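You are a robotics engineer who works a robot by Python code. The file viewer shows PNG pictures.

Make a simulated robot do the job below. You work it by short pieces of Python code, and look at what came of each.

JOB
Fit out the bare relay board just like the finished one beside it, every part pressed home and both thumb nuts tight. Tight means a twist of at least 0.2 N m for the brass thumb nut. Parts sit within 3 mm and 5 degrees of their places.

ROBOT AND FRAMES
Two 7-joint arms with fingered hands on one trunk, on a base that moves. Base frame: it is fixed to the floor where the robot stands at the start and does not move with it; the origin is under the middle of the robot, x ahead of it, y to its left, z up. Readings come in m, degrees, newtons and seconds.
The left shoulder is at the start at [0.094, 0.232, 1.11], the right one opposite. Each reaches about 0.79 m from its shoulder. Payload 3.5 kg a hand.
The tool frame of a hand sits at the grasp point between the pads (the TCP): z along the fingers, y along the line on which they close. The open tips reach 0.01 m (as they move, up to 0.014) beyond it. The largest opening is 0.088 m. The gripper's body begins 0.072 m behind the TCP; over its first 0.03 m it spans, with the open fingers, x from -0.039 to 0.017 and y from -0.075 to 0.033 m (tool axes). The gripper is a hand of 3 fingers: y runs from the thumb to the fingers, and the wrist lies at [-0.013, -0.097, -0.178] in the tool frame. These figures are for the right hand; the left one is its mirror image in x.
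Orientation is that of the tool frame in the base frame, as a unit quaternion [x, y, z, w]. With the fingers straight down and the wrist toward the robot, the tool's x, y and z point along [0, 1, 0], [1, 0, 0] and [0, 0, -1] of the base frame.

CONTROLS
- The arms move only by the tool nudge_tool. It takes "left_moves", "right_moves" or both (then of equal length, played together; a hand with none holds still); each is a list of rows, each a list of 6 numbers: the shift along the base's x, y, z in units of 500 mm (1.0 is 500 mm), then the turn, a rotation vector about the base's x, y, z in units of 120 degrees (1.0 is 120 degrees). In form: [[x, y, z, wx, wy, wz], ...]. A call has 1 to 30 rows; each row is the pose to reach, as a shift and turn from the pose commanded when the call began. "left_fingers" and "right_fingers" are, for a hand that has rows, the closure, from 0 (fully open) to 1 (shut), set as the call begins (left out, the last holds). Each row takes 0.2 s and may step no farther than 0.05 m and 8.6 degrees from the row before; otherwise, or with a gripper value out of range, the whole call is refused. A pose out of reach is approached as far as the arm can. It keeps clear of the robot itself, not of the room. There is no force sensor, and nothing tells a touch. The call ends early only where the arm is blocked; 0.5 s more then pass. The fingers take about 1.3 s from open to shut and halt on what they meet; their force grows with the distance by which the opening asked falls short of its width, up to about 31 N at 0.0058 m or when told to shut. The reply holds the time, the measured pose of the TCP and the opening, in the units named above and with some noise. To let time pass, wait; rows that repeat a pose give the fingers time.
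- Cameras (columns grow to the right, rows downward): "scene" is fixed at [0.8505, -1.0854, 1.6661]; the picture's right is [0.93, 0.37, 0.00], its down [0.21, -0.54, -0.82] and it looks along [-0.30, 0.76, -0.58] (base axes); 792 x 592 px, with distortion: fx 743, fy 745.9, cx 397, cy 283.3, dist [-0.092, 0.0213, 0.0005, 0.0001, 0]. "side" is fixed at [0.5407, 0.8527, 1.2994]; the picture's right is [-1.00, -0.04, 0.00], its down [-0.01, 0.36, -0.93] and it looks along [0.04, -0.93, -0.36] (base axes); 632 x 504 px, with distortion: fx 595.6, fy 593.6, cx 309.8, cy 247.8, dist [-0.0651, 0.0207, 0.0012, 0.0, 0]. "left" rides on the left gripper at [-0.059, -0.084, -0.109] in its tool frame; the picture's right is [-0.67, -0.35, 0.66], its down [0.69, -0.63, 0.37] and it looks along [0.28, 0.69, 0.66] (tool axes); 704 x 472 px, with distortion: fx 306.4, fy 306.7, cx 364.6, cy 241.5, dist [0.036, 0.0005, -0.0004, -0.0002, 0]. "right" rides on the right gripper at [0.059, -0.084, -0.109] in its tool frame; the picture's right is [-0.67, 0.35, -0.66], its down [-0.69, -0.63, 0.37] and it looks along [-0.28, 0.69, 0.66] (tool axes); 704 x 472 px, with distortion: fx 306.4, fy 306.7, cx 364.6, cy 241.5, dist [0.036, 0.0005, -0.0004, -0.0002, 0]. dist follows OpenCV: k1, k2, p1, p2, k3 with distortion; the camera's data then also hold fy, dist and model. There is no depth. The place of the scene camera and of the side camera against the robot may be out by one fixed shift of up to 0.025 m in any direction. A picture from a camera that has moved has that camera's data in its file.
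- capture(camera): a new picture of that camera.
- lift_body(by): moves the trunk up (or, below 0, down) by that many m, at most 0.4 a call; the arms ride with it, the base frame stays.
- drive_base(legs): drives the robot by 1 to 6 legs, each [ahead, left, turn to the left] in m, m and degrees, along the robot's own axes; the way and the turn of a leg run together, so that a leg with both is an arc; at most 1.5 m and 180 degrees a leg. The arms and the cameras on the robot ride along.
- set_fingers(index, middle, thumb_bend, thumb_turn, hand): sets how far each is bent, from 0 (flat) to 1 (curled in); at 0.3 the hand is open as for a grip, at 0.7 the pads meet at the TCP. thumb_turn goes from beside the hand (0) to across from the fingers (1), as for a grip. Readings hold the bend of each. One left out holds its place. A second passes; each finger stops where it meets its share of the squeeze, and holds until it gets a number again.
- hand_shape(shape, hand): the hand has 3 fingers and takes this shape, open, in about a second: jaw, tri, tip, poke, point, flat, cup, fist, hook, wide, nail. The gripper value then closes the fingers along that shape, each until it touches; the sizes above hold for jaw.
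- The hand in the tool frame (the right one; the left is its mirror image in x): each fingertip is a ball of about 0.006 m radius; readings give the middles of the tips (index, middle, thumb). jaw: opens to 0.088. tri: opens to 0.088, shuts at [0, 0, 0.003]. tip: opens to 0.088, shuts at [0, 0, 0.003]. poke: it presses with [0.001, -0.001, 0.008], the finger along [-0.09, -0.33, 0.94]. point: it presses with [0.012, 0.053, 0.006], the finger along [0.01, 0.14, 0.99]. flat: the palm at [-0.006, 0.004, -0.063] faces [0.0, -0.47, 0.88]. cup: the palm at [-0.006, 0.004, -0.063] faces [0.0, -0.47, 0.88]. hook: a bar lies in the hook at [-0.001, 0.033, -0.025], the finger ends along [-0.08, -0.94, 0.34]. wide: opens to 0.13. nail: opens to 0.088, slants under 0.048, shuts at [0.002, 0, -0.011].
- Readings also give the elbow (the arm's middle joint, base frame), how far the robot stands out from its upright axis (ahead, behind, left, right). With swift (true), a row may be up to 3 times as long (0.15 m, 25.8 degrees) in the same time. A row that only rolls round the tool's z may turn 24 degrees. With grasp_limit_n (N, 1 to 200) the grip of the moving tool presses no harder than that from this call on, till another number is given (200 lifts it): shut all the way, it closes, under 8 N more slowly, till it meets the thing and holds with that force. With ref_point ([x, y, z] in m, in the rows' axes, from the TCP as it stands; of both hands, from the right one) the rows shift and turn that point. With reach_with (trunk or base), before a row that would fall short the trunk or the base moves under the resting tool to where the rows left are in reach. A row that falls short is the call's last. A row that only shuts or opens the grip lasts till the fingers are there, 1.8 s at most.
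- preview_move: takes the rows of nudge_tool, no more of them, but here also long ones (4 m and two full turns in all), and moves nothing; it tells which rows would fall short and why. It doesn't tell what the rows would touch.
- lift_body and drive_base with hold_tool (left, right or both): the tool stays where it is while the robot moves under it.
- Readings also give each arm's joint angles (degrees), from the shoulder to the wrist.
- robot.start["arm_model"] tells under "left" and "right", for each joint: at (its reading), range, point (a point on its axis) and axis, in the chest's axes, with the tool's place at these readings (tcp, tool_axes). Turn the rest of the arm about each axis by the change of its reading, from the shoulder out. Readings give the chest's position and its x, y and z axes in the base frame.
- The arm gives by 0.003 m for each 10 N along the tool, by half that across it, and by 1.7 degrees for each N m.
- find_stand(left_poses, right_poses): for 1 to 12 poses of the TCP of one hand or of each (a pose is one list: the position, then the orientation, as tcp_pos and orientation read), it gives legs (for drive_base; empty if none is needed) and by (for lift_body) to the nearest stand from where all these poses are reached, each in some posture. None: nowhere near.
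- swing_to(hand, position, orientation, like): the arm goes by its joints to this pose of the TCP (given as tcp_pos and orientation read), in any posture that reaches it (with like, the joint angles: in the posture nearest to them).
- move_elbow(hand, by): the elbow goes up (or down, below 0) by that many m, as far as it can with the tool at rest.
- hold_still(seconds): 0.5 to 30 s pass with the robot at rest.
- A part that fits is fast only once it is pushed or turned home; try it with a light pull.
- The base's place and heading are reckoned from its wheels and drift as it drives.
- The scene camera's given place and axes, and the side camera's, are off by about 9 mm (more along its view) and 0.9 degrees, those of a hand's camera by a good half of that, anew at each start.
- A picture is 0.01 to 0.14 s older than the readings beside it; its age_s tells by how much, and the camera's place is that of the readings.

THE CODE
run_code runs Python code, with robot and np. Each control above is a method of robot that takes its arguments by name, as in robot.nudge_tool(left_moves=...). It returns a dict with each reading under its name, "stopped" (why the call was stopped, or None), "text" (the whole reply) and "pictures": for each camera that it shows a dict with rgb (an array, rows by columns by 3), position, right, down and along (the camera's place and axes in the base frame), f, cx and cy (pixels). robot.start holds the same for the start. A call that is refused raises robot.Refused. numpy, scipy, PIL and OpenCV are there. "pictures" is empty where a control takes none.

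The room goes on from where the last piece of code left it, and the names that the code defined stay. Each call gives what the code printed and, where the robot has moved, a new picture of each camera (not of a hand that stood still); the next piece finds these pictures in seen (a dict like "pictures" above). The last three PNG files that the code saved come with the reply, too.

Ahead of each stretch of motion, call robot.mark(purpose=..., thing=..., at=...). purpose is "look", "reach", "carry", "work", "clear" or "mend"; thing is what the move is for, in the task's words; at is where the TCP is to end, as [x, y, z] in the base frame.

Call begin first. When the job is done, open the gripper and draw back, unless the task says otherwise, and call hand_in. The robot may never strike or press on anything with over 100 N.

Request:
begin()

```text
The code runs in /workdir/runs/start0.
time_s: 0.0
left_tcp_pos: [0.5425, -0.0173, 1.1523]
left_orientation: [0.707, 0.707, 0.0, -0.002]
left_grip_width: 0.0878
left_shape: jaw
left_bend: [0.3, 0.3, 0.3, 0.97]
left_fingertips: [[-0.0052, 0.0497, 0.0021], [0.0081, 0.0493, 0.0022], [0.0001, -0.0504, 0.0005]]
left_joint angles: [112.5, 30.9, -48.0, 84.1, 116.1, -139.1, 120.8]
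left_elbow: [0.3832, 0.2403, 1.1927]
right_tcp_pos: [0.3556, -0.437, 1.2135]
right_orientation: [0.707, 0.707, 0.0, 0.0]
right_grip_width: 0.0874
right_shape: jaw
right_bend: [0.3, 0.3, 0.3, 0.97]
right_fingertips: [[0.0057, 0.0487, 0.0016], [-0.0086, 0.0505, 0.0033], [0.0002, -0.0506, 0.0005]]
right_joint angles: [60.1, 146.6, -30.7, 105.2, 161.2, -81.0, 24.7]
right_elbow: [-0.0133, -0.4353, 1.2976]
trunk travel left (down, up): [-0.175, 0.28]
robot x, y, heading: [0.0002, 0.0009, -0.3]
stands out: [0.606, 0.23, 0.31, 0.514]
chest position: [0.0349, -0.002, 1.0944]
chest axes: [[0.9782, 0.0003, -0.2077], [0.0, 1.0, 0.0014], [0.2077, -0.0014, 0.9782]]
at 0 s; pictures: scene, right, left, side
```

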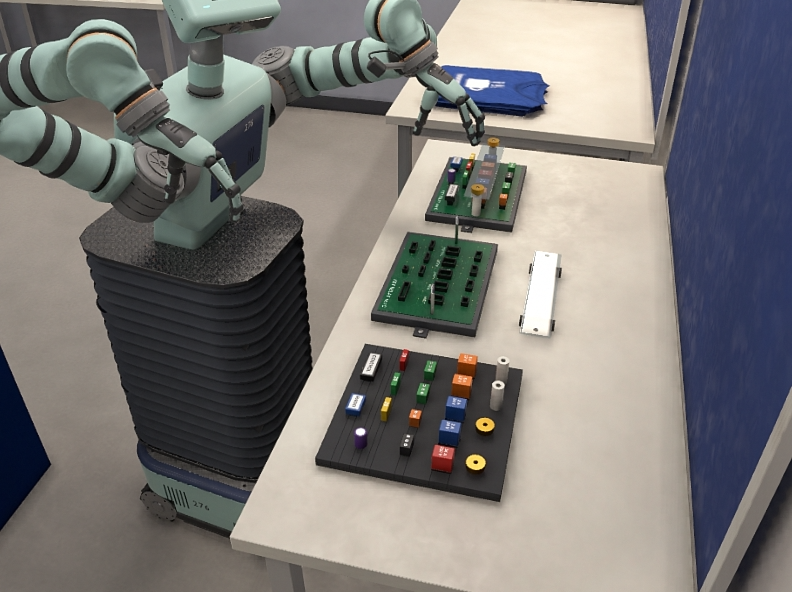

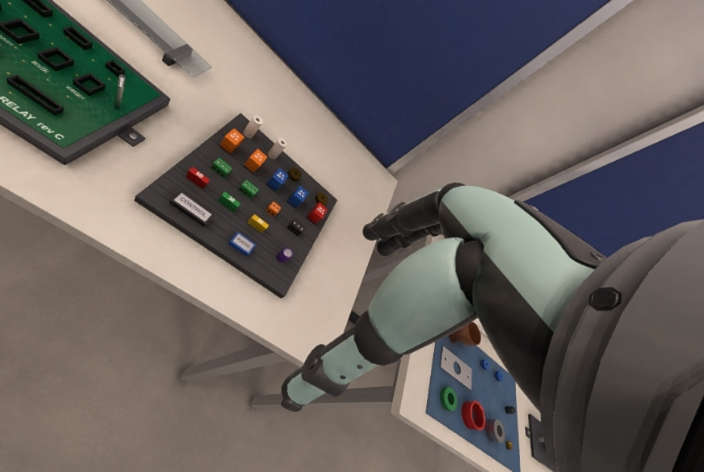

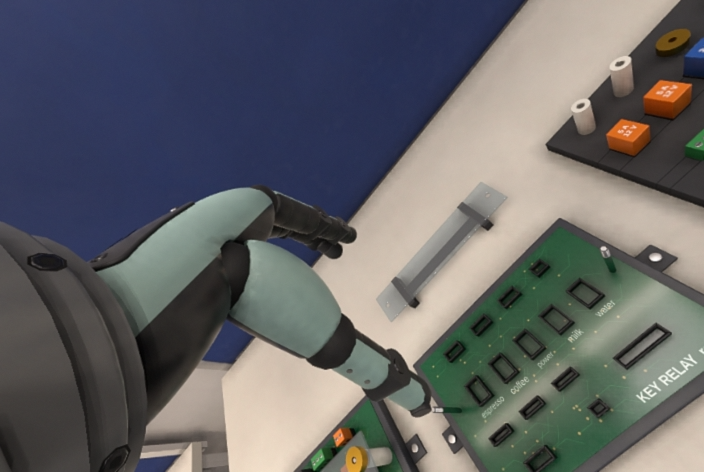

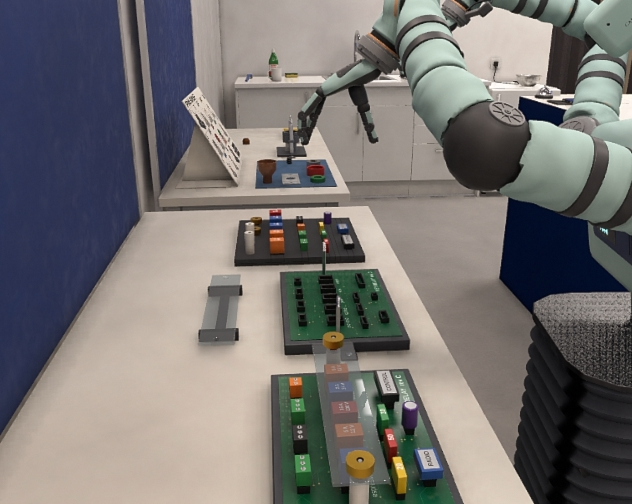

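```python
import cv2, os, json
from PIL import Image
print(os.getcwd())
print(robot.start.keys())
P=robot.start['pictures']
for k,v in P.items():
    print(k,{a:(b if a!='rgb' else b.shape) for a,b in v.items()})
def crop(img,box,s,name):
    x0,y0,x1,y1=box
    im=cv2.resize(img[y0:y1,x0:x1],None,fx=s,fy=s,interpolation=cv2.INTER_CUBIC)
    Image.fromarray(im).save(name)
crop(P['scene']['rgb'],(400,120,560,250),7,'a.png')
crop(P['scene']['rgb'],(300,330,540,510),5,'b.png')
crop(P['side']['rgb'],(250,320,480,504),5,'c.png')
print(robot.start['arm_model'])
```

```text
/workdir/runs/start0
dict_keys(['stopped', 'text', 'time_s', 'left_tcp_pos', 'left_orientation', 'left_grip_width', 'left_shape', 'left_bend', 'left_fingertips', 'left_joint angles', 'left_elbow', 'right_tcp_pos', 'right_orientation', 'right_grip_width', 'right_shape', 'right_bend', 'right_fingertips', 'right_joint angles', 'right_elbow', 'trunk travel left (down, up)', 'robot x, y, heading', 'stands out', 'chest position', 'chest axes', 'pictures', 'arm_model'])
scene {'position': array([ 0.8505, -1.0854,  1.6661]), 'right': array([0.93  , 0.3676, 0.    ]), 'down': array([ 0.2125, -0.5375, -0.8161]), 'along': array([-0.3   ,  0.7589, -0.578 ]), 'f': 743.0, 'cx': 397.0, 'cy': 283.3, 'fy': 745.9, 'dist': array([-0.092 ,  0.0213,  0.0005,  0.0001,  0.    ]), 'model': 'radial', 'age_s': 0.039, 'rgb': (592, 792, 3)}
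right {'position': array([ 0.2725, -0.3787,  1.3229]), 'right': array([ 0.3505, -0.6706,  0.6539]), 'down': array([-0.6294, -0.6856, -0.3657]), 'along': array([ 0.6936, -0.2834, -0.6623]), 'f': 306.4, 'cx': 364.6, 'cy': 241.5, 'fy': 306.7, 'dist': array([ 0.036 ,  0.0005, -0.0004, -0.0002,  0.    ]), 'model': 'radial', 'age_s': 0.033, 'rgb': (472, 704, 3)}
left {'position': array([ 0.4576, -0.0752,  1.2628]), 'right': array([-0.3488, -0.6687, -0.6566]), 'down': array([-0.6287,  0.6865, -0.3653]), 'along': array([ 0.6951,  0.2854, -0.6599]), 'f': 306.4, 'cx': 364.6, 'cy': 241.5, 'fy': 306.7, 'dist': array([ 0.036 ,  0.0005, -0.0004, -0.0002,  0.    ]), 'model': 'radial', 'age_s': 0.025, 'rgb': (472, 704, 3)}
side {'position': array([0.5407, 0.8527, 1.2994]), 'right': array([-0.9992, -0.039 ,  0.    ]), 'down': array([-0.0141,  0.3619, -0.9321]), 'along': array([ 0.0364, -0.9314, -0.3622]), 'f': 595.6, 'cx': 309.8, 'cy': 247.8, 'fy': 593.6, 'dist': array([-0.0651,  0.0207,  0.0012,  0.    ,  0.    ]), 'model': 'radial', 'age_s': 0.042, 'rgb': (504, 632, 3)}
{'left': {'at': [112.46, 30.86, -48.04, 84.08, 116.14, -139.11, 120.79], 'range': [[-66.0, 170.0], [-23.0, 147.0], [-147.0, 147.0], [2.0, 144.0], [-164.0, 164.0], [-164.0, 164.0], [-172.0, 172.0]], 'point': [[0.0367, 0.1746, 0.0005], [0.055, 0.2338, 0.0267], [0.1361, 0.2444, 0.0653], [0.3224, 0.2431, 0.1681], [0.3483, 0.1691, 0.2232], [0.3479, -0.0011, 0.3172], [0.3895, -0.0012, 0.2812]], 'axis': [[0.0006, -0.9557, -0.2942], [-0.3847, -0.2718, 0.8821], [-0.8968, -0.1164, -0.4269], [0.4323, -0.4367, -0.789], [0.0016, 0.8753, -0.4836], [-0.8651, 0.4429, -0.2355], [-0.7557, 0.0014, 0.6549]], 'slides': [False, False, False, False, False, False, False], 'tcp': [0.4799, -0.0141, 0.1637], 'tool_axes': [[0.0002, 1.0, -0.0019],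 [0.9778, 0.0002, 0.2094], [0.2094, -0.0019, -0.9778]]}, 'right': {'at': [60.14, 146.64, -30.74, 105.2, 161.21, -80.99, 24.71], 'range': [[-66.0, 170.0], [-23.0, 147.0], [-147.0, 147.0], [2.0, 144.0], [-164.0, 164.0], [-164.0, 164.0], [-172.0, 172.0]], 'point': [[0.0366, -0.1715, 0.0009], [0.0538, -0.2359, 0.0106], [0.0039, -0.294, 0.0585], [-0.0905, -0.4339, 0.1881], [-0.019, -0.4505, 0.2499], [0.1534, -0.4454, 0.3397], [0.1949, -0.4454, 0.3037]], 'axis': [[-0.0011, -0.9549, 0.2968], [-0.4955, -0.2573, -0.8296], [-0.5528, -0.6433, 0.5297], [-0.3226, 0.7513, 0.5758], [0.8864, 0.0264, 0.4621], [0.6152, -0.7866, -0.0528], [0.756, -0.0007, -0.6546]], 'slides': [False, False, False, False, False, False, False], 'tcp': [0.2854, -0.4329, 0.1862], 'tool_axes': [[-0.0002, 1.0, -0.0013], [0.9778, 0.0004, 0.2098], [0.2098, -0.0012, -0.9778]]}}
at 0 s; pictures: a.png, b.png, c.png
```

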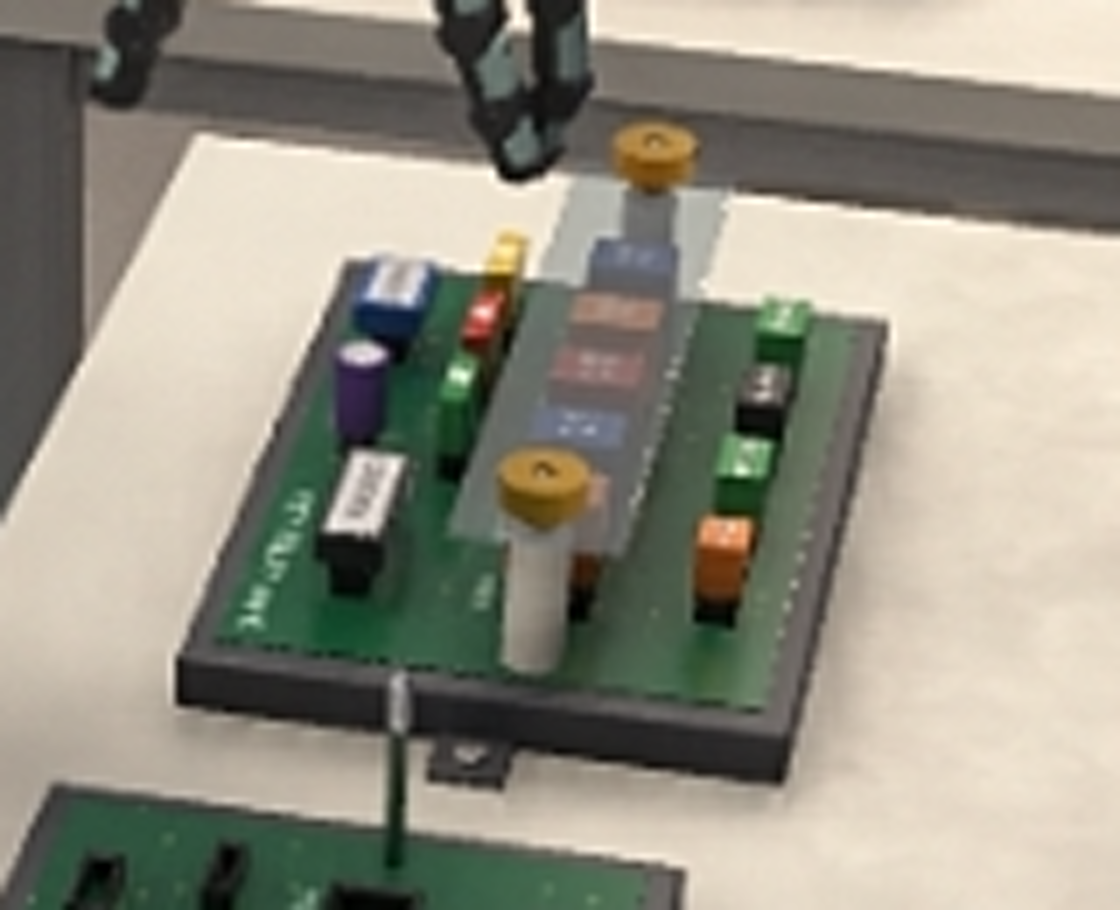

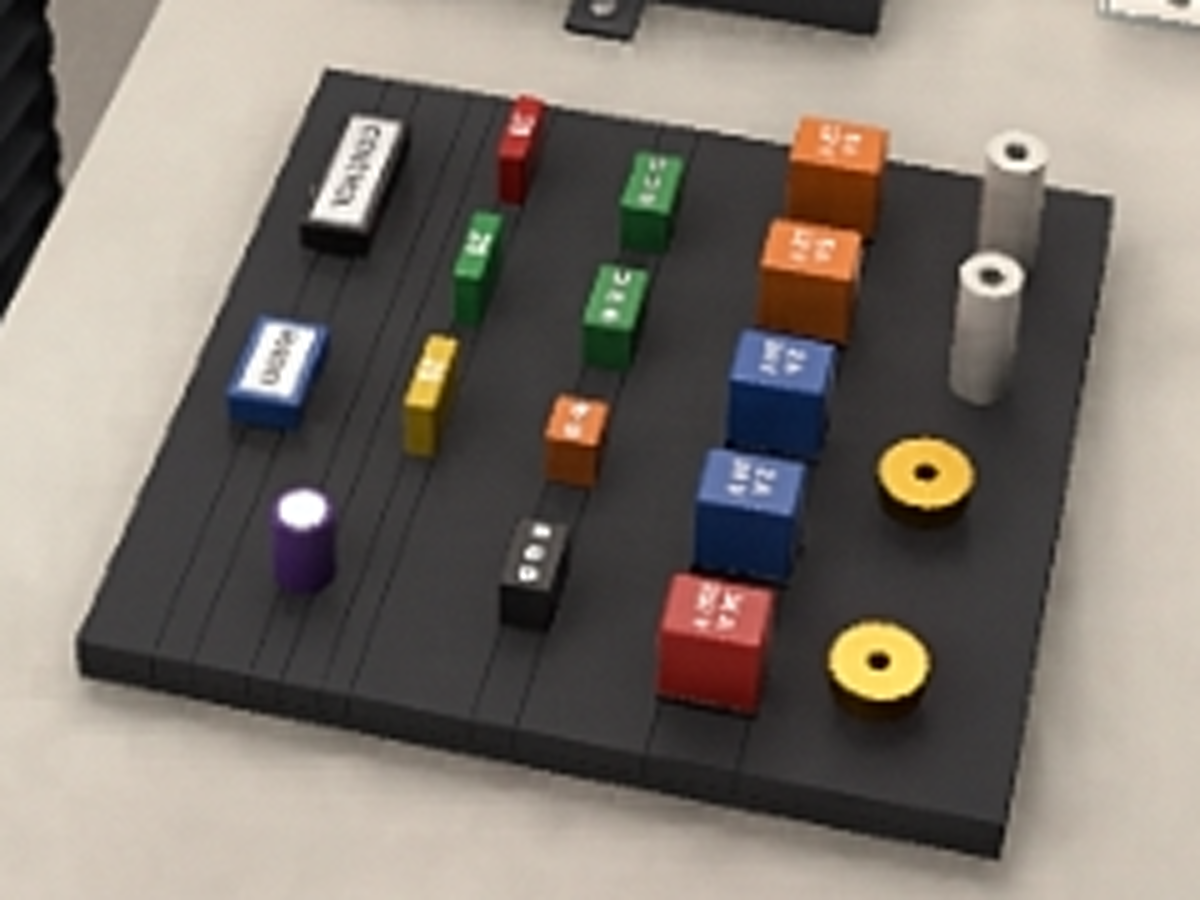

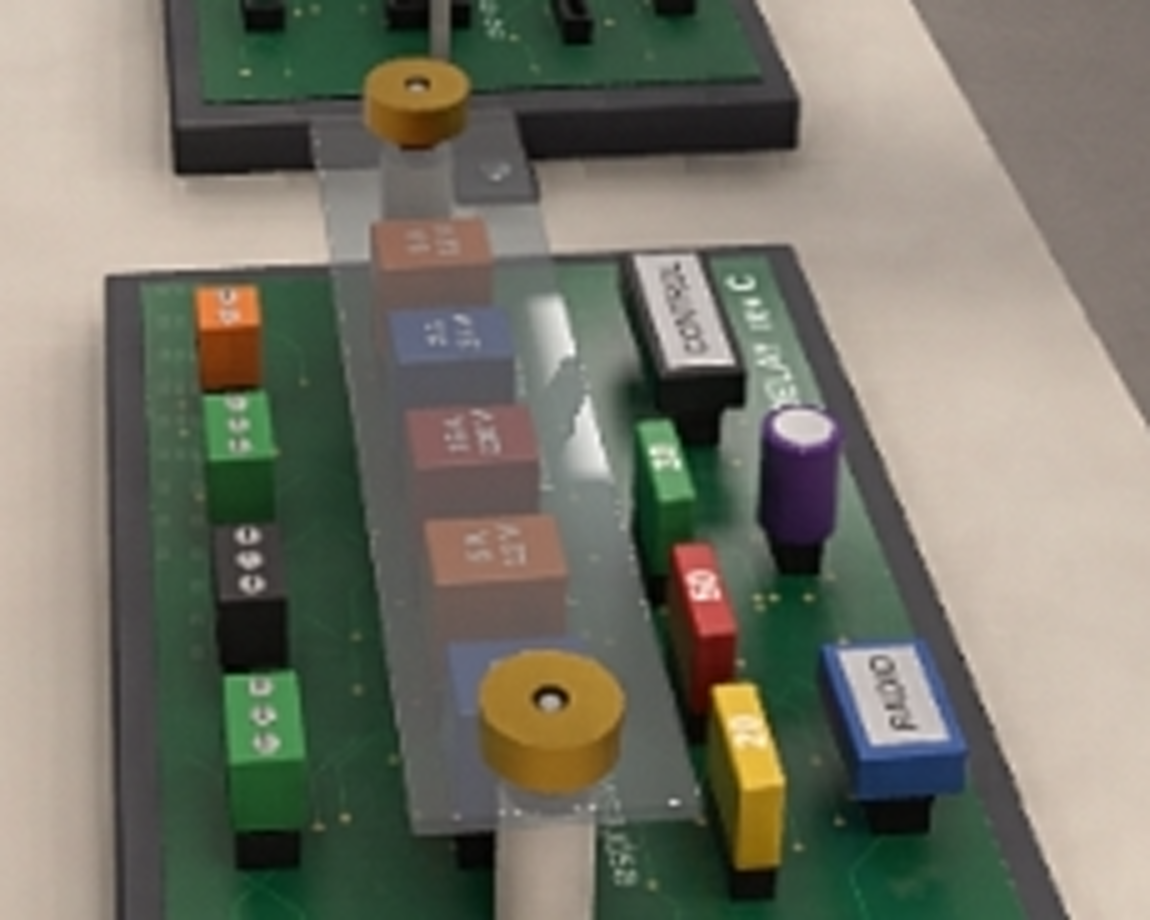

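```python
def avgcap(cam,n=8):
    acc=None
    for i in range(n):
        r=robot.capture(camera=cam)
        p=r['pictures'][cam]
        a=p['rgb'].astype(np.float32)
        acc=a if acc is None else acc+a
    p=dict(p); p['rgb']=np.clip(acc/n,0,255).astype(np.uint8); p['f32']=acc/n
    p['r']={k:v for k,v in r.items() if k not in('pictures',)}
    return p
S0={c:avgcap(c) for c in ['scene','side','left','right']}
print(S0['left']['r'])
for c in S0: print(c,S0[c]['position'],S0[c]['along'])
crop(S0['scene']['rgb'],(360,205,580,350),6,'a.png')
crop(S0['side']['rgb'],(180,195,430,370),5,'b.png')
crop(S0['left']['rgb'],(360,170,704,472),4,'c.png')
```

```text
{'stopped': None, 'text': 'taken', 'taken': ''}
scene [ 0.8505 -1.0854  1.6661] [-0.3     0.7589 -0.578 ]
side [0.5407 0.8527 1.2994] [ 0.0364 -0.9314 -0.3622]
left [ 0.4576 -0.0752  1.2628] [ 0.6951  0.2854 -0.6599]
right [ 0.2725 -0.3787  1.3229] [ 0.6936 -0.2834 -0.6623]
at 0 s; pictures: a.png, b.png, c.png
```

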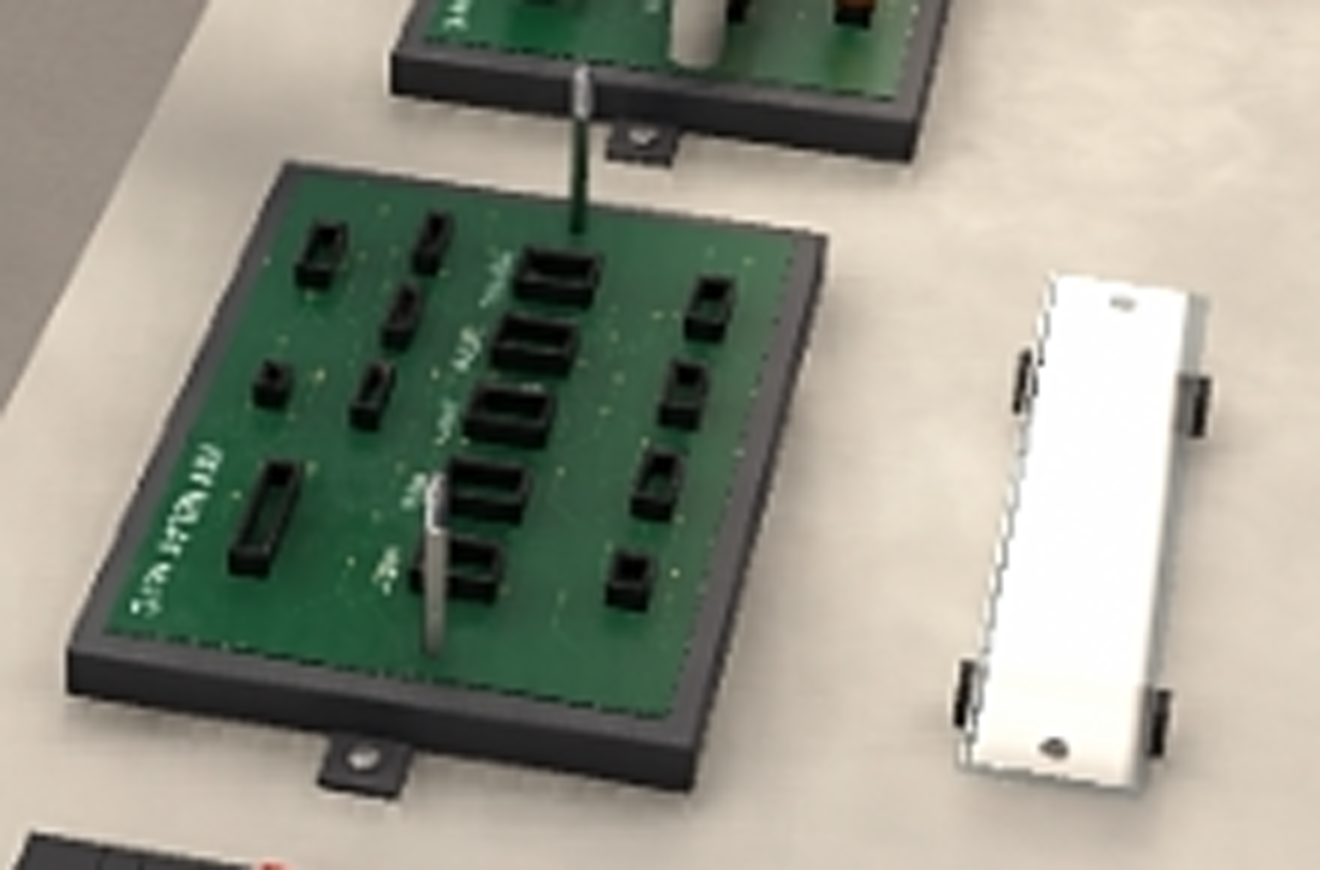

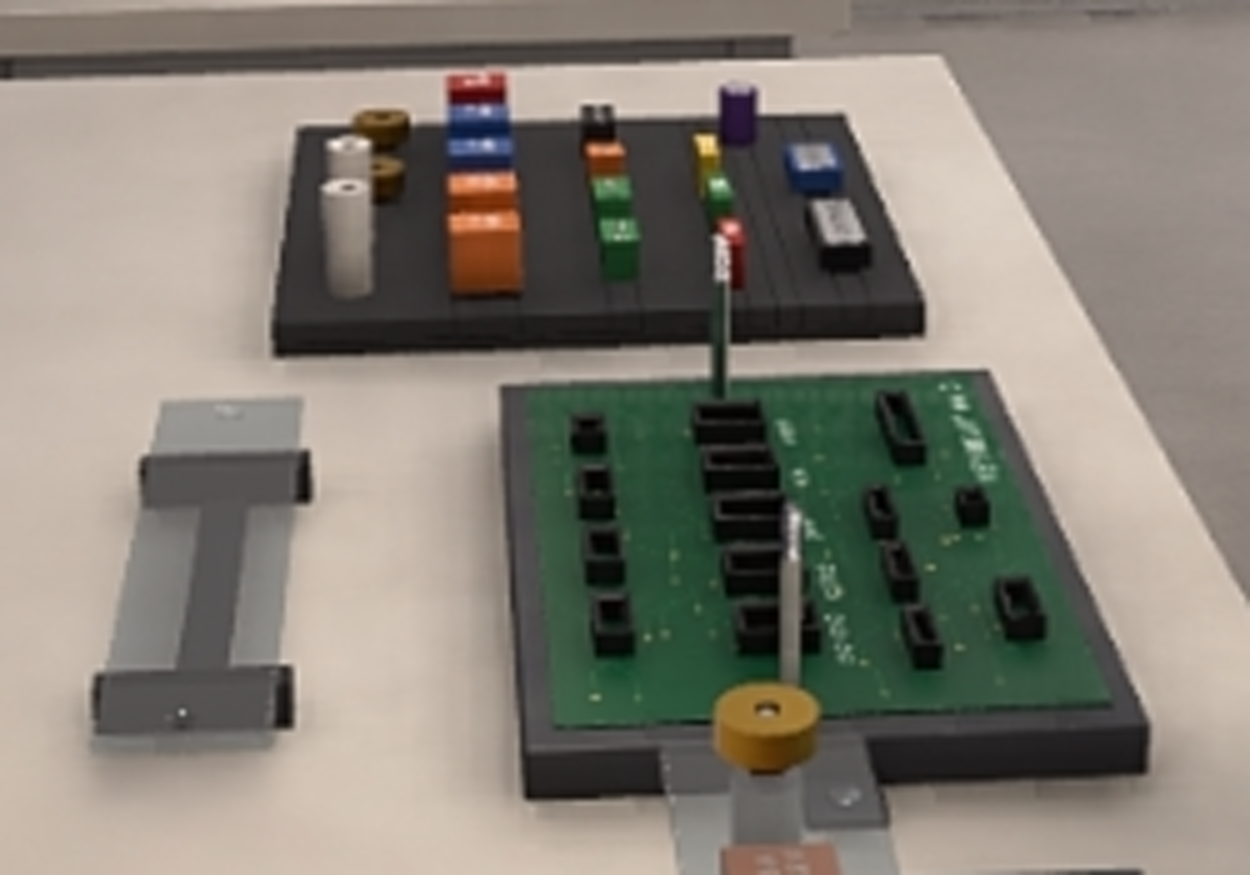

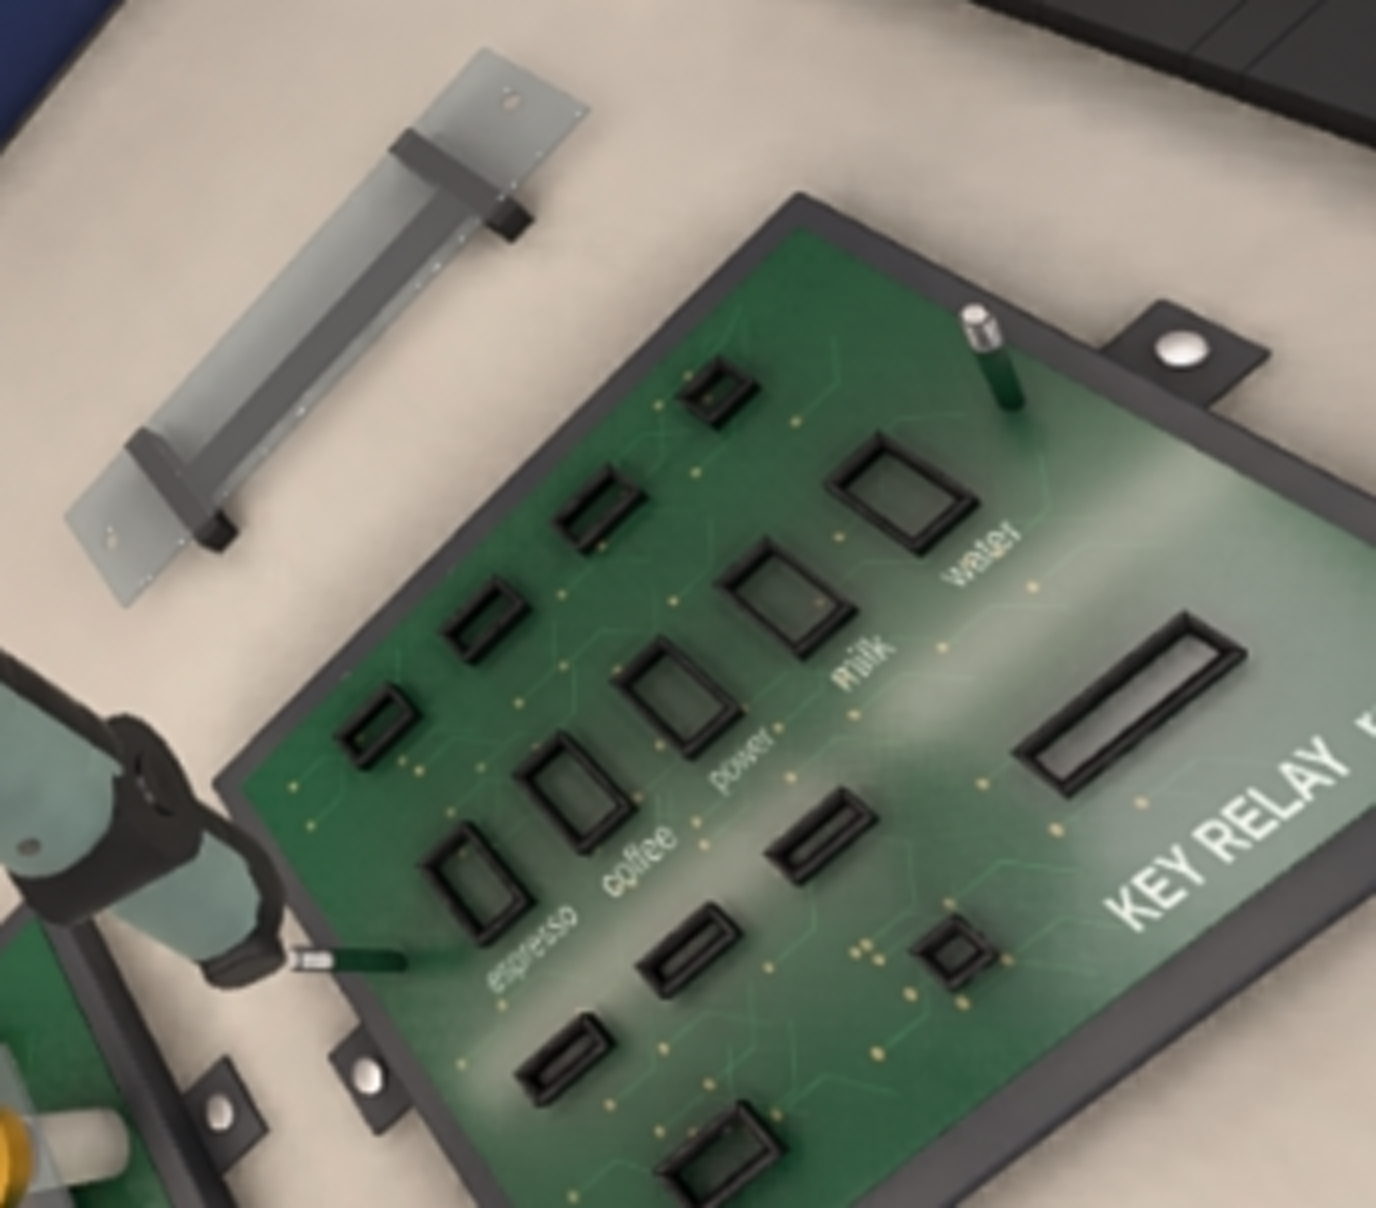

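```python
crop(S0['right']['rgb'],(125,100,350,305),6,'a.png')
crop(S0['left']['rgb'],(530,0,704,210),6,'b.png')
crop(S0['side']['rgb'],(265,325,470,504),6,'c.png')
```

```text
at 0 s; pictures: a.png, b.png, c.png
```

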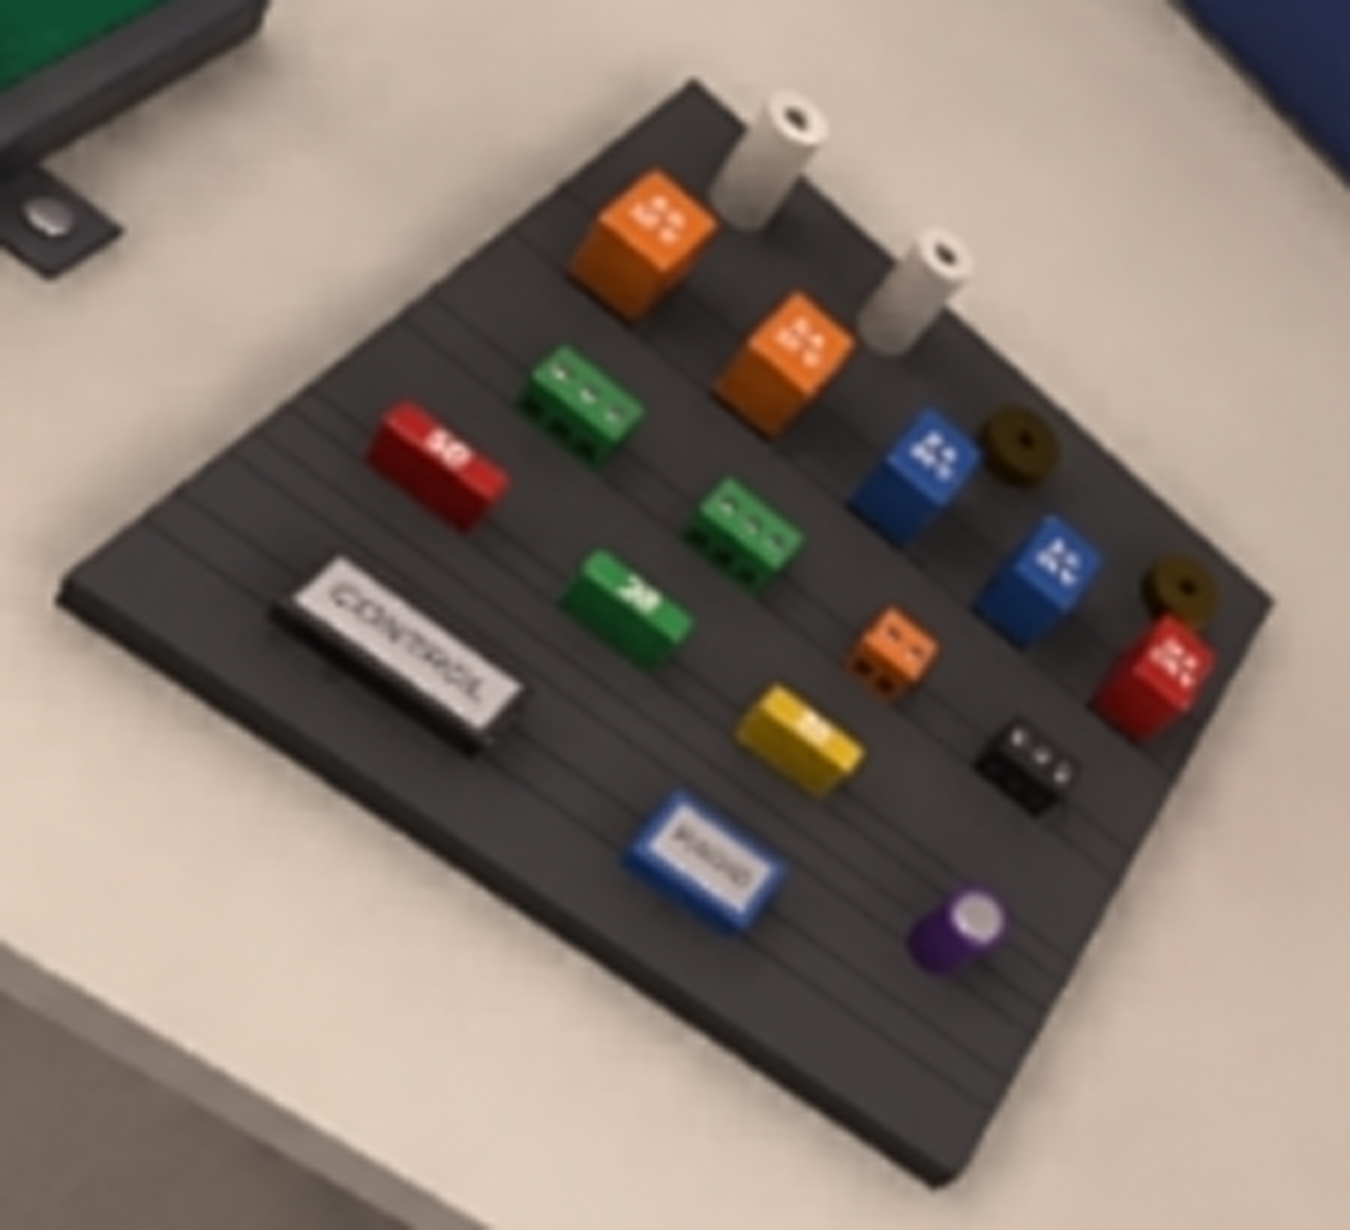

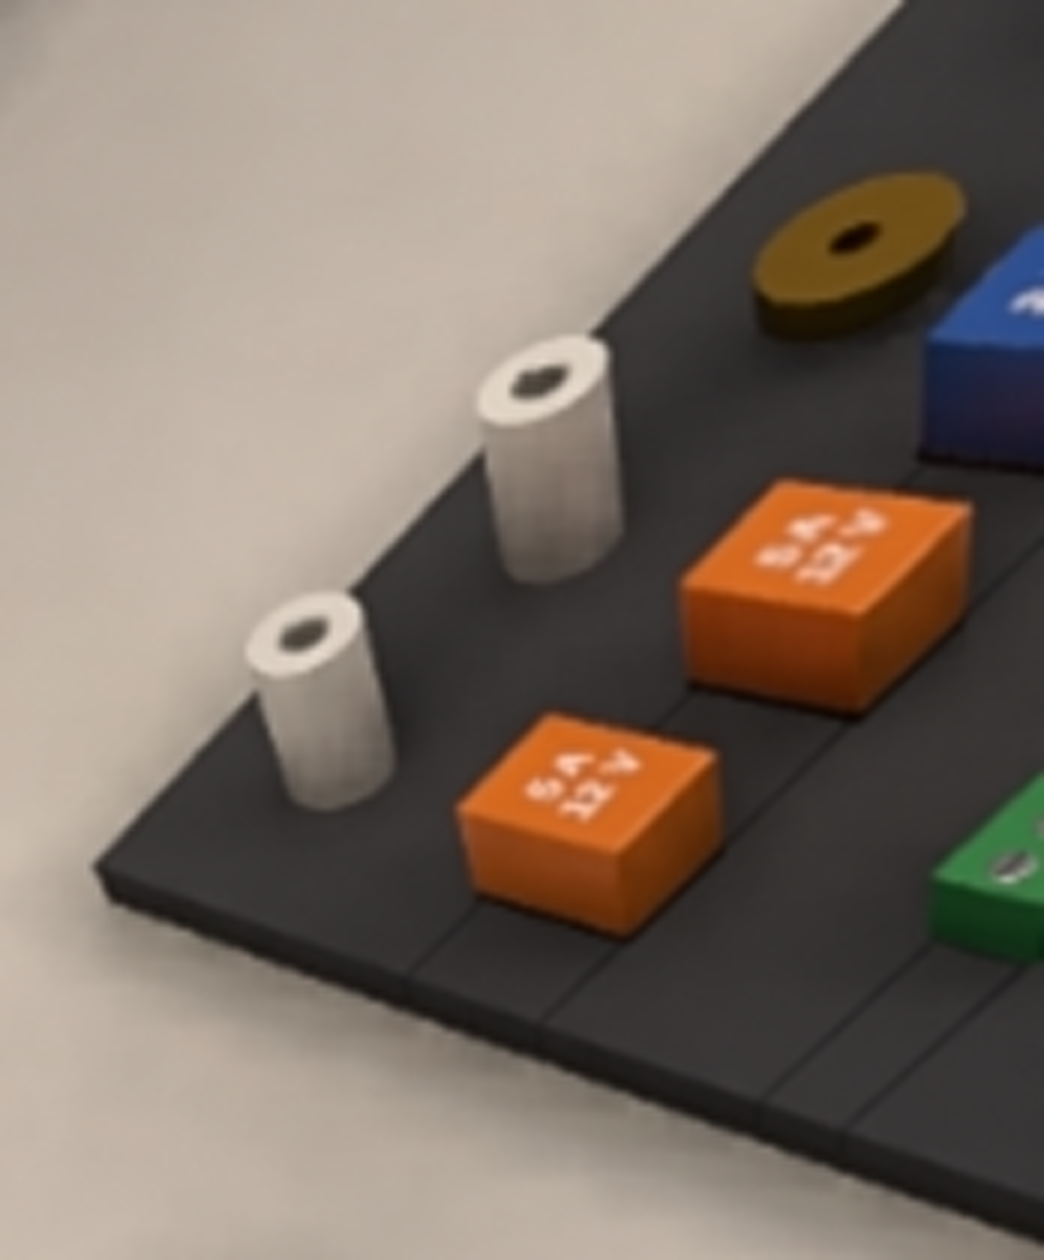

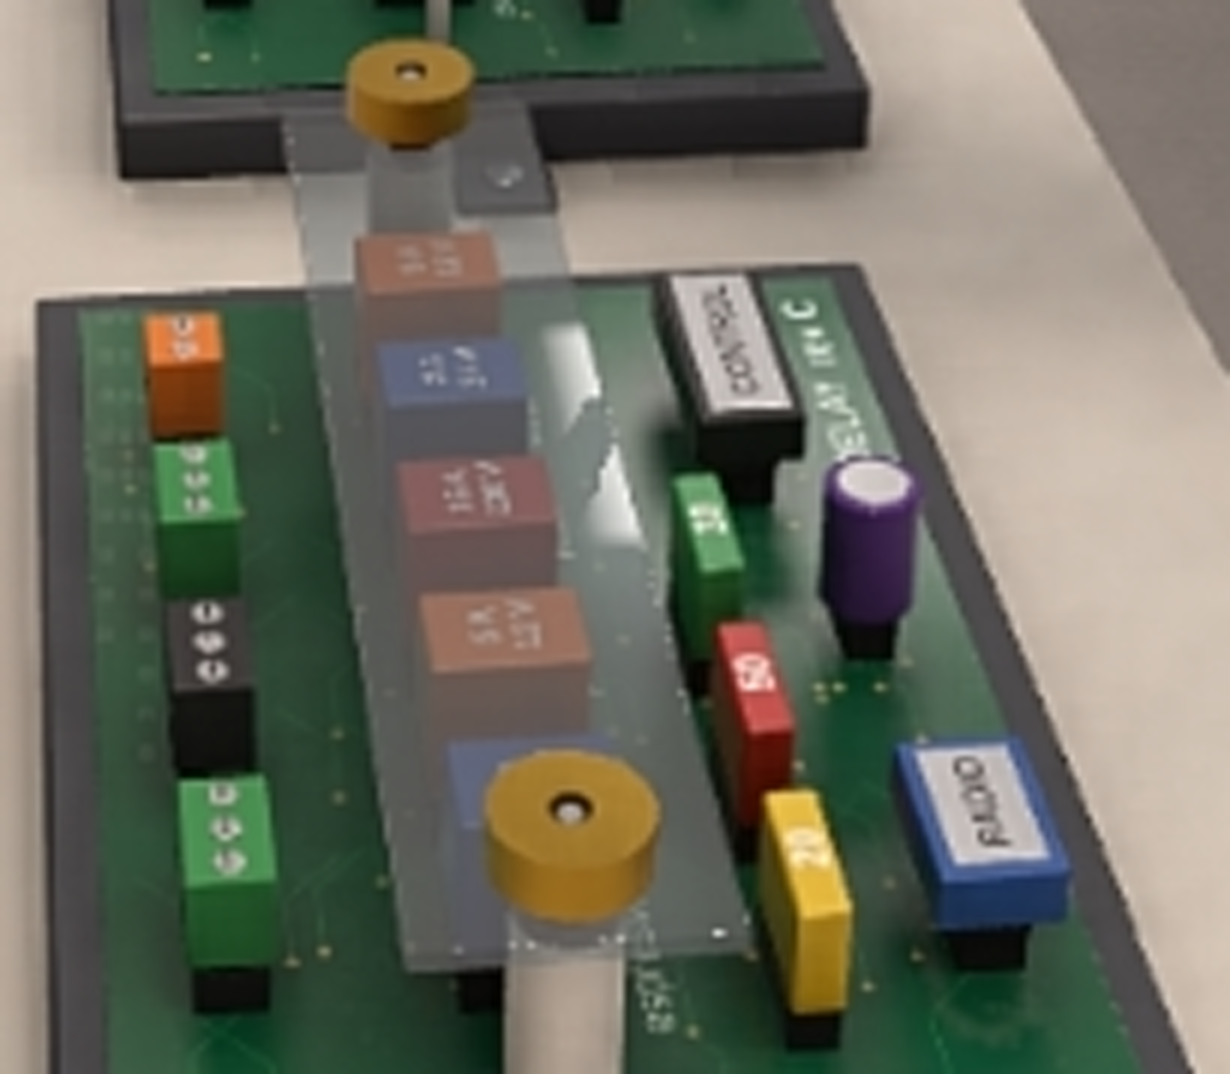

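```python
from scipy.spatial.transform import Rotation as Rot
from scipy.optimize import least_squares
np.set_printoptions(precision=4,suppress=True,linewidth=160)
def camRt(p):
    R=np.array([p['right'],p['down'],p['along']],float)  # rows
    U,_,Vt=np.linalg.svd(R); R=U@Vt
    return R,np.array(p['position'],float)
def K_of(p): return (p['f'],p['fy'],p['cx'],p['cy'],np.array(p['dist'],float))
def proj_(X,R,t,K):
    X=np.atleast_2d(X); c=(X-t)@R.T
    x=c[:,0]/c[:,2]; y=c[:,1]/c[:,2]
    fx,fy,cx,cy,d=K; r2=x*x+y*y
    rad=1+d[0]*r2+d[1]*r2*r2+d[4]*r2**3
    xd=x*rad+2*d[2]*x*y+d[3]*(r2+2*x*x); yd=y*rad+d[2]*(r2+2*y*y)+2*d[3]*x*y
    return np.stack([fx*xd+cx,fy*yd+cy],1)
def ray_(uv,R,t,K):
    fx,fy,cx,cy,d=K
    uv=np.atleast_2d(np.array(uv,float))
    n=cv2.undistortPointsIter(uv.reshape(-1,1,2),np.array([[fx,0,cx],[0,fy,cy],[0,0,1.]]),d,None,None,(cv2.TERM_CRITERIA_COUNT|cv2.TERM_CRITERIA_EPS,50,1e-9)).reshape(-1,2)
    v=np.c_[n,np.ones(len(n))]@R
    return v/np.linalg.norm(v,axis=1,keepdims=True)
def tri(obs):
    A=np.zeros((3,3));b=np.zeros(3)
    for (R,t,K),uv in obs:
        v=ray_(uv,R,t,K)[0]; M=np.eye(3)-np.outer(v,v); A+=M; b+=M@t
    return np.linalg.solve(A,b)
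def onz(uv,cam,z):
    R,t,K=cam; v=ray_(uv,R,t,K); return t+v*((z-t[2])/v[:,2])[:,None]
C0={c:(*camRt(S0[c]),K_of(S0[c])) for c in S0}
def un(pt,box,s): return np.array([box[0]+(pt[0]+.5)/s-.5,box[1]+(pt[1]+.5)/s-.5])
sa=lambda x,y:un((x,y),(360,205),6)
sb=lambda x,y:un((x,y),(300,330),5)
da=lambda x,y:un((x,y),(180,195),5)
la=lambda x,y:un((x,y),(360,170),4)
lb=lambda x,y:un((x,y),(530,0),6)
ra=lambda x,y:un((x,y),(125,100),6)
obs={
'b_xp_ym':dict(scene=sa(697,745),side=da(500,386),left=la(800,192)),
'b_xp_yp':dict(scene=sa(829,236),side=da(524,752),left=la(213,781)),
'b_xm_ym':dict(scene=sa(66,648),side=da(988,371)),
'b_xm_yp':dict(scene=sa(287,161),side=da(1149,722)),
'stud_m_top':dict(scene=sa(435,478),side=da(720,237),left=la(974,314)),
'stud_p_top':dict(scene=sa(583,68),side=da(792,508),left=la(292,960)),
'screw_m':dict(scene=sa(364,757),left=la(1182,347),right=ra(48,215)),
't_xp_yp':dict(scene=sb(1113,198),side=da(273,322),left=lb(95,866),right=ra(693,78)),
't_xp_ym':dict(scene=sb(1004,823),side=da(298,128),right=ra(1274,601)),
't_xm_ym':dict(scene=sb(78,636),side=da(846,115),right=ra(950,1170)),
't_xm_yp':dict(scene=sb(326,69),side=da(925,300),right=ra(66,578)),
'sp1':dict(scene=sb(1016,151),side=da(346,187),left=lb(304,635),right=ra(796,119)),
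'sp2':dict(scene=sb(992,275),side=da(349,144),left=lb(541,381),right=ra(946,255)),
'nut1':dict(scene=sb(926,472),left=lb(855,238),right=ra(1024,440)),
'nut2':dict(scene=sb(879,661),side=da(382,117),right=ra(1186,586)),
'cap':dict(scene=sb(303,509),side=da(738,89),right=ra(977,916)),
'cov_hm':dict(scene=sa(1055,748),side=da(230,411),left=la(511,101)),
'cov_hp':dict(scene=sa(1123,302),side=da(182,714),left=la(111,539)),
}
for k,o in obs.items():
    X=tri([(C0[c],uv) for c,uv in o.items()])
    print(k,X,{c:np.round(proj_(X,*C0[c])[0]-uv,1) for c,uv in o.items()})
```

```text
b_xp_ym [ 0.6318 -0.1361  0.8822] {'scene': array([8.4, 4.4]), 'side': array([ 1.2, -7.6]), 'left': array([ 6.4, 13.1])}
b_xp_yp [0.6022 0.1226 0.8838] {'scene': array([8.7, 6.6]), 'side': array([  1.9, -10.1]), 'left': array([ 1.9, 15.8])}
b_xm_ym [ 0.4445 -0.1509  0.8754] {'scene': array([6.8, 3.6]), 'side': array([ 6.8, -2.7])}
b_xm_yp [0.4145 0.1123 0.8819] {'scene': array([6.9, 3.7]), 'side': array([10.4, -4.2])}
stud_m_top [ 0.5526 -0.1271  0.9447] {'scene': array([10.2,  5.3]), 'side': array([ 1.3, -8. ]), 'left': array([14.2, 18.3])}
stud_p_top [0.5275 0.092  0.9459] {'scene': array([10.1,  7.2]), 'side': array([ 2.4, -9.8]), 'left': array([ 5.2, 22.1])}
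screw_m [ 0.5476 -0.1763  0.8867] {'scene': array([8.4, 2.9]), 'left': array([28.5, -2.2]), 'right': array([-9.8, -7.6])}
t_xp_yp [ 0.7293 -0.2095  0.8791] {'scene': array([8.7, 7.7]), 'side': array([-0.6, -8.8]), 'left': array([9.8, 2.6]), 'right': array([-9.9, -4.4])}
t_xp_ym [ 0.7535 -0.4531  0.8749] {'scene': array([5. , 7.2]), 'side': array([ 0.8, -6.8]), 'right': array([-7.4,  0.3])}
t_xm_ym [ 0.5014 -0.4819  0.8745] {'scene': array([7.4, 6.3]), 'side': array([-0. , -6.5]), 'right': array([-9.6,  4.5])}
t_xm_yp [ 0.4742 -0.2441  0.8772] {'scene': array([7.2, 8.8]), 'side': array([ 0.7, -8.1]), 'right': array([-16.7,   1. ])}
sp1 [ 0.7043 -0.247   0.9213] {'scene': array([9.1, 7.9]), 'side': array([-0.5, -8.5]), 'left': array([13. ,  1.8]), 'right': array([-9.8, -4.4])}
sp2 [ 0.7108 -0.3001  0.9206] {'scene': array([8.9, 7.6]), 'side': array([-0.7, -8. ]), 'left': array([14.9,  0.5]), 'right': array([-9. , -3.6])}
nut1 [ 0.706  -0.3558  0.9031] {'scene': array([7.5, 2.2]), 'left': array([ 22.7, -11.1]), 'right': array([-4.8, -4.1])}
nut2 [ 0.7104 -0.4248  0.8901] {'scene': array([5.3, 7.1]), 'side': array([ 0.8, -6.9]), 'right': array([-7.8,  0.6])}
cap [ 0.5504 -0.4395  0.9008] {'scene': array([6.6, 7.1]), 'side': array([ 0.6, -7. ]), 'right': array([-9.4,  2.5])}
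cov_hm [ 0.7239 -0.104   0.8852] {'scene': array([7.3, 3.9]), 'side': array([ 1.5, -7.9]), 'left': array([ 3.4, 10.9])}
cov_hp [0.6988 0.113  0.8888] {'scene': array([8.1, 6.1]), 'side': array([  2.8, -10.4]), 'left': array([ 0.5, 12.1])}
at 0 s; pictures: none, as the robot has not moved
```

```python
names=list(obs); cams=['scene','side','left','right']
X0=np.array([tri([(C0[c],uv) for c,uv in obs[k].items()]) for k in names])
def adj(cam,d):
    R,t,K=cam
    return (R@Rot.from_rotvec(d[3:]).as_matrix().T,t+d[:3],K)
sig={'scene':(0.015,np.radians(.6)),'side':(0.015,np.radians(.6)),'left':(0.003,np.radians(.35)),'right':(0.003,np.radians(.35))}
def res(p):
    D=p[:24].reshape(4,6); X=p[24:].reshape(-1,3); r=[]
    cc={c:adj(C0[c],D[i]) for i,c in enumerate(cams)}
    for j,k in enumerate(names):
        for c,uv in obs[k].items(): r+=list((proj_(X[j],*cc[c])[0]-uv)/0.5)
    for i,c in enumerate(cams): r+=list(D[i,:3]/sig[c][0])+list(D[i,3:]/sig[c][1])
    for grp in (names[0:4],names[7:11],['stud_m_top','stud_p_top'],['sp1','sp2'],['nut1','nut2'],['cov_hm','cov_hp']):
        z=np.array([X[names.index(k),2] for k in grp]); r+=list((z-z.mean())/0.0003)
    return np.array(r)
s=least_squares(res,np.r_[np.zeros(24),X0.ravel()],x_scale=0.01)
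D=s.x[:24].reshape(4,6);X=s.x[24:].reshape(-1,3)
C1={c:adj(C0[c],D[i]) for i,c in enumerate(cams)}
for i,c in enumerate(cams): print(c,D[i,:3]*1000,np.degrees(D[i,3:]))
PT={}
for j,k in enumerate(names):
    PT[k]=X[j]
    print(k,X[j],{c:np.round(proj_(X[j],*C1[c])[0]-uv,1) for c,uv in obs[k].items()})
crop(S0['left']['rgb'],(290,390,440,472),8,'a.png')
crop(S0['right']['rgb'],(0,0,220,170),6,'b.png')
```

```text
scene [20.1907 -1.6718  0.2264] [-0.9966 -0.1847 -0.861 ]
side [10.2719  5.8305  1.0314] [-0.486  -0.4122  0.2588]
left [-1.7322 -2.4166 -1.5476] [-0.3152 -0.0478 -0.0204]
right [0.5137 2.2502 1.4973] [0.1092 0.201  0.1856]
b_xp_ym [ 0.6532 -0.1497  0.8704] {'scene': array([-0.6,  0.5]), 'side': array([ 0.2, -0. ]), 'left': array([-0.5, -0.1])}
b_xp_yp [0.6231 0.1157 0.8703] {'scene': array([-0.2, -0.2]), 'side': array([-0.3, -0.3]), 'left': array([-0. ,  0.2])}
b_xm_ym [ 0.4728 -0.1696  0.8703] {'scene': array([0.1, 0. ]), 'side': array([ 0.1, -0.1])}
b_xm_yp [0.4429 0.0952 0.8704] {'scene': array([-0.2,  0.2]), 'side': array([-0.1,  0.2])}
stud_m_top [ 0.5724 -0.1382  0.9343] {'scene': array([0.3, 0.2]), 'side': array([-0. , -0.1]), 'left': array([0.1, 0.2])}
stud_p_top [0.5466 0.0866 0.9342] {'scene': array([ 0.3, -0.3]), 'side': array([ 0.2, -0. ]), 'left': array([ 0.1, -0. ])}
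screw_m [ 0.5643 -0.1733  0.8596] {'scene': array([-0.1,  0. ]), 'left': array([-0. , -0.1]), 'right': array([-0.1,  0. ])}
t_xp_yp [ 0.7491 -0.2152  0.8682] {'scene': array([ 0.2, -0.1]), 'side': array([-0.1,  0.2]), 'left': array([ 0.1, -0.1]), 'right': array([-0.2,  0.2])}
t_xp_ym [ 0.7772 -0.4615  0.8681] {'scene': array([0. , 0.1]), 'side': array([0.1, 0. ]), 'right': array([-0.1,  0. ])}
t_xm_ym [ 0.5207 -0.4886  0.868 ] {'scene': array([ 0.1, -0.4]), 'side': array([-0.2, -0.1]), 'right': array([0.2, 0.3])}
t_xm_yp [ 0.4929 -0.2458  0.8681] {'scene': array([-0.4,  0.3]), 'side': array([0.1, 0.2]), 'right': array([ 0.1, -0.4])}
sp1 [ 0.7236 -0.2531  0.9119] {'scene': array([0.2, 0. ]), 'side': array([-0., -0.]), 'left': array([0.1, 0. ]), 'right': array([-0.1, -0. ])}
sp2 [ 0.73   -0.3075  0.9119] {'scene': array([0., 0.]), 'side': array([-0. , -0.1]), 'left': array([ 0., -0.]), 'right': array([-0.1, -0.1])}
nut1 [ 0.7272 -0.3619  0.8832] {'scene': array([0., 0.]), 'left': array([0. , 0.1]), 'right': array([ 0.1, -0. ])}
nut2 [ 0.7336 -0.4324  0.8832] {'scene': array([ 0. , -0.2]), 'side': array([-0.1,  0.1]), 'right': array([0.1, 0.2])}
cap [ 0.5707 -0.4455  0.8936] {'scene': array([-0.2,  0.1]), 'side': array([0., 0.]), 'right': array([ 0. , -0.2])}
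cov_hm [ 0.7482 -0.1178  0.8736] {'scene': array([-0. , -0.3]), 'side': array([ 0.1, -0.3]), 'left': array([-0.1, -0.1])}
cov_hp [0.7227 0.1056 0.8738] {'scene': array([0.3, 0.2]), 'side': array([0.2, 0.4]), 'left': array([0.2, 0. ])}
at 0 s; pictures: a.png, b.png
```

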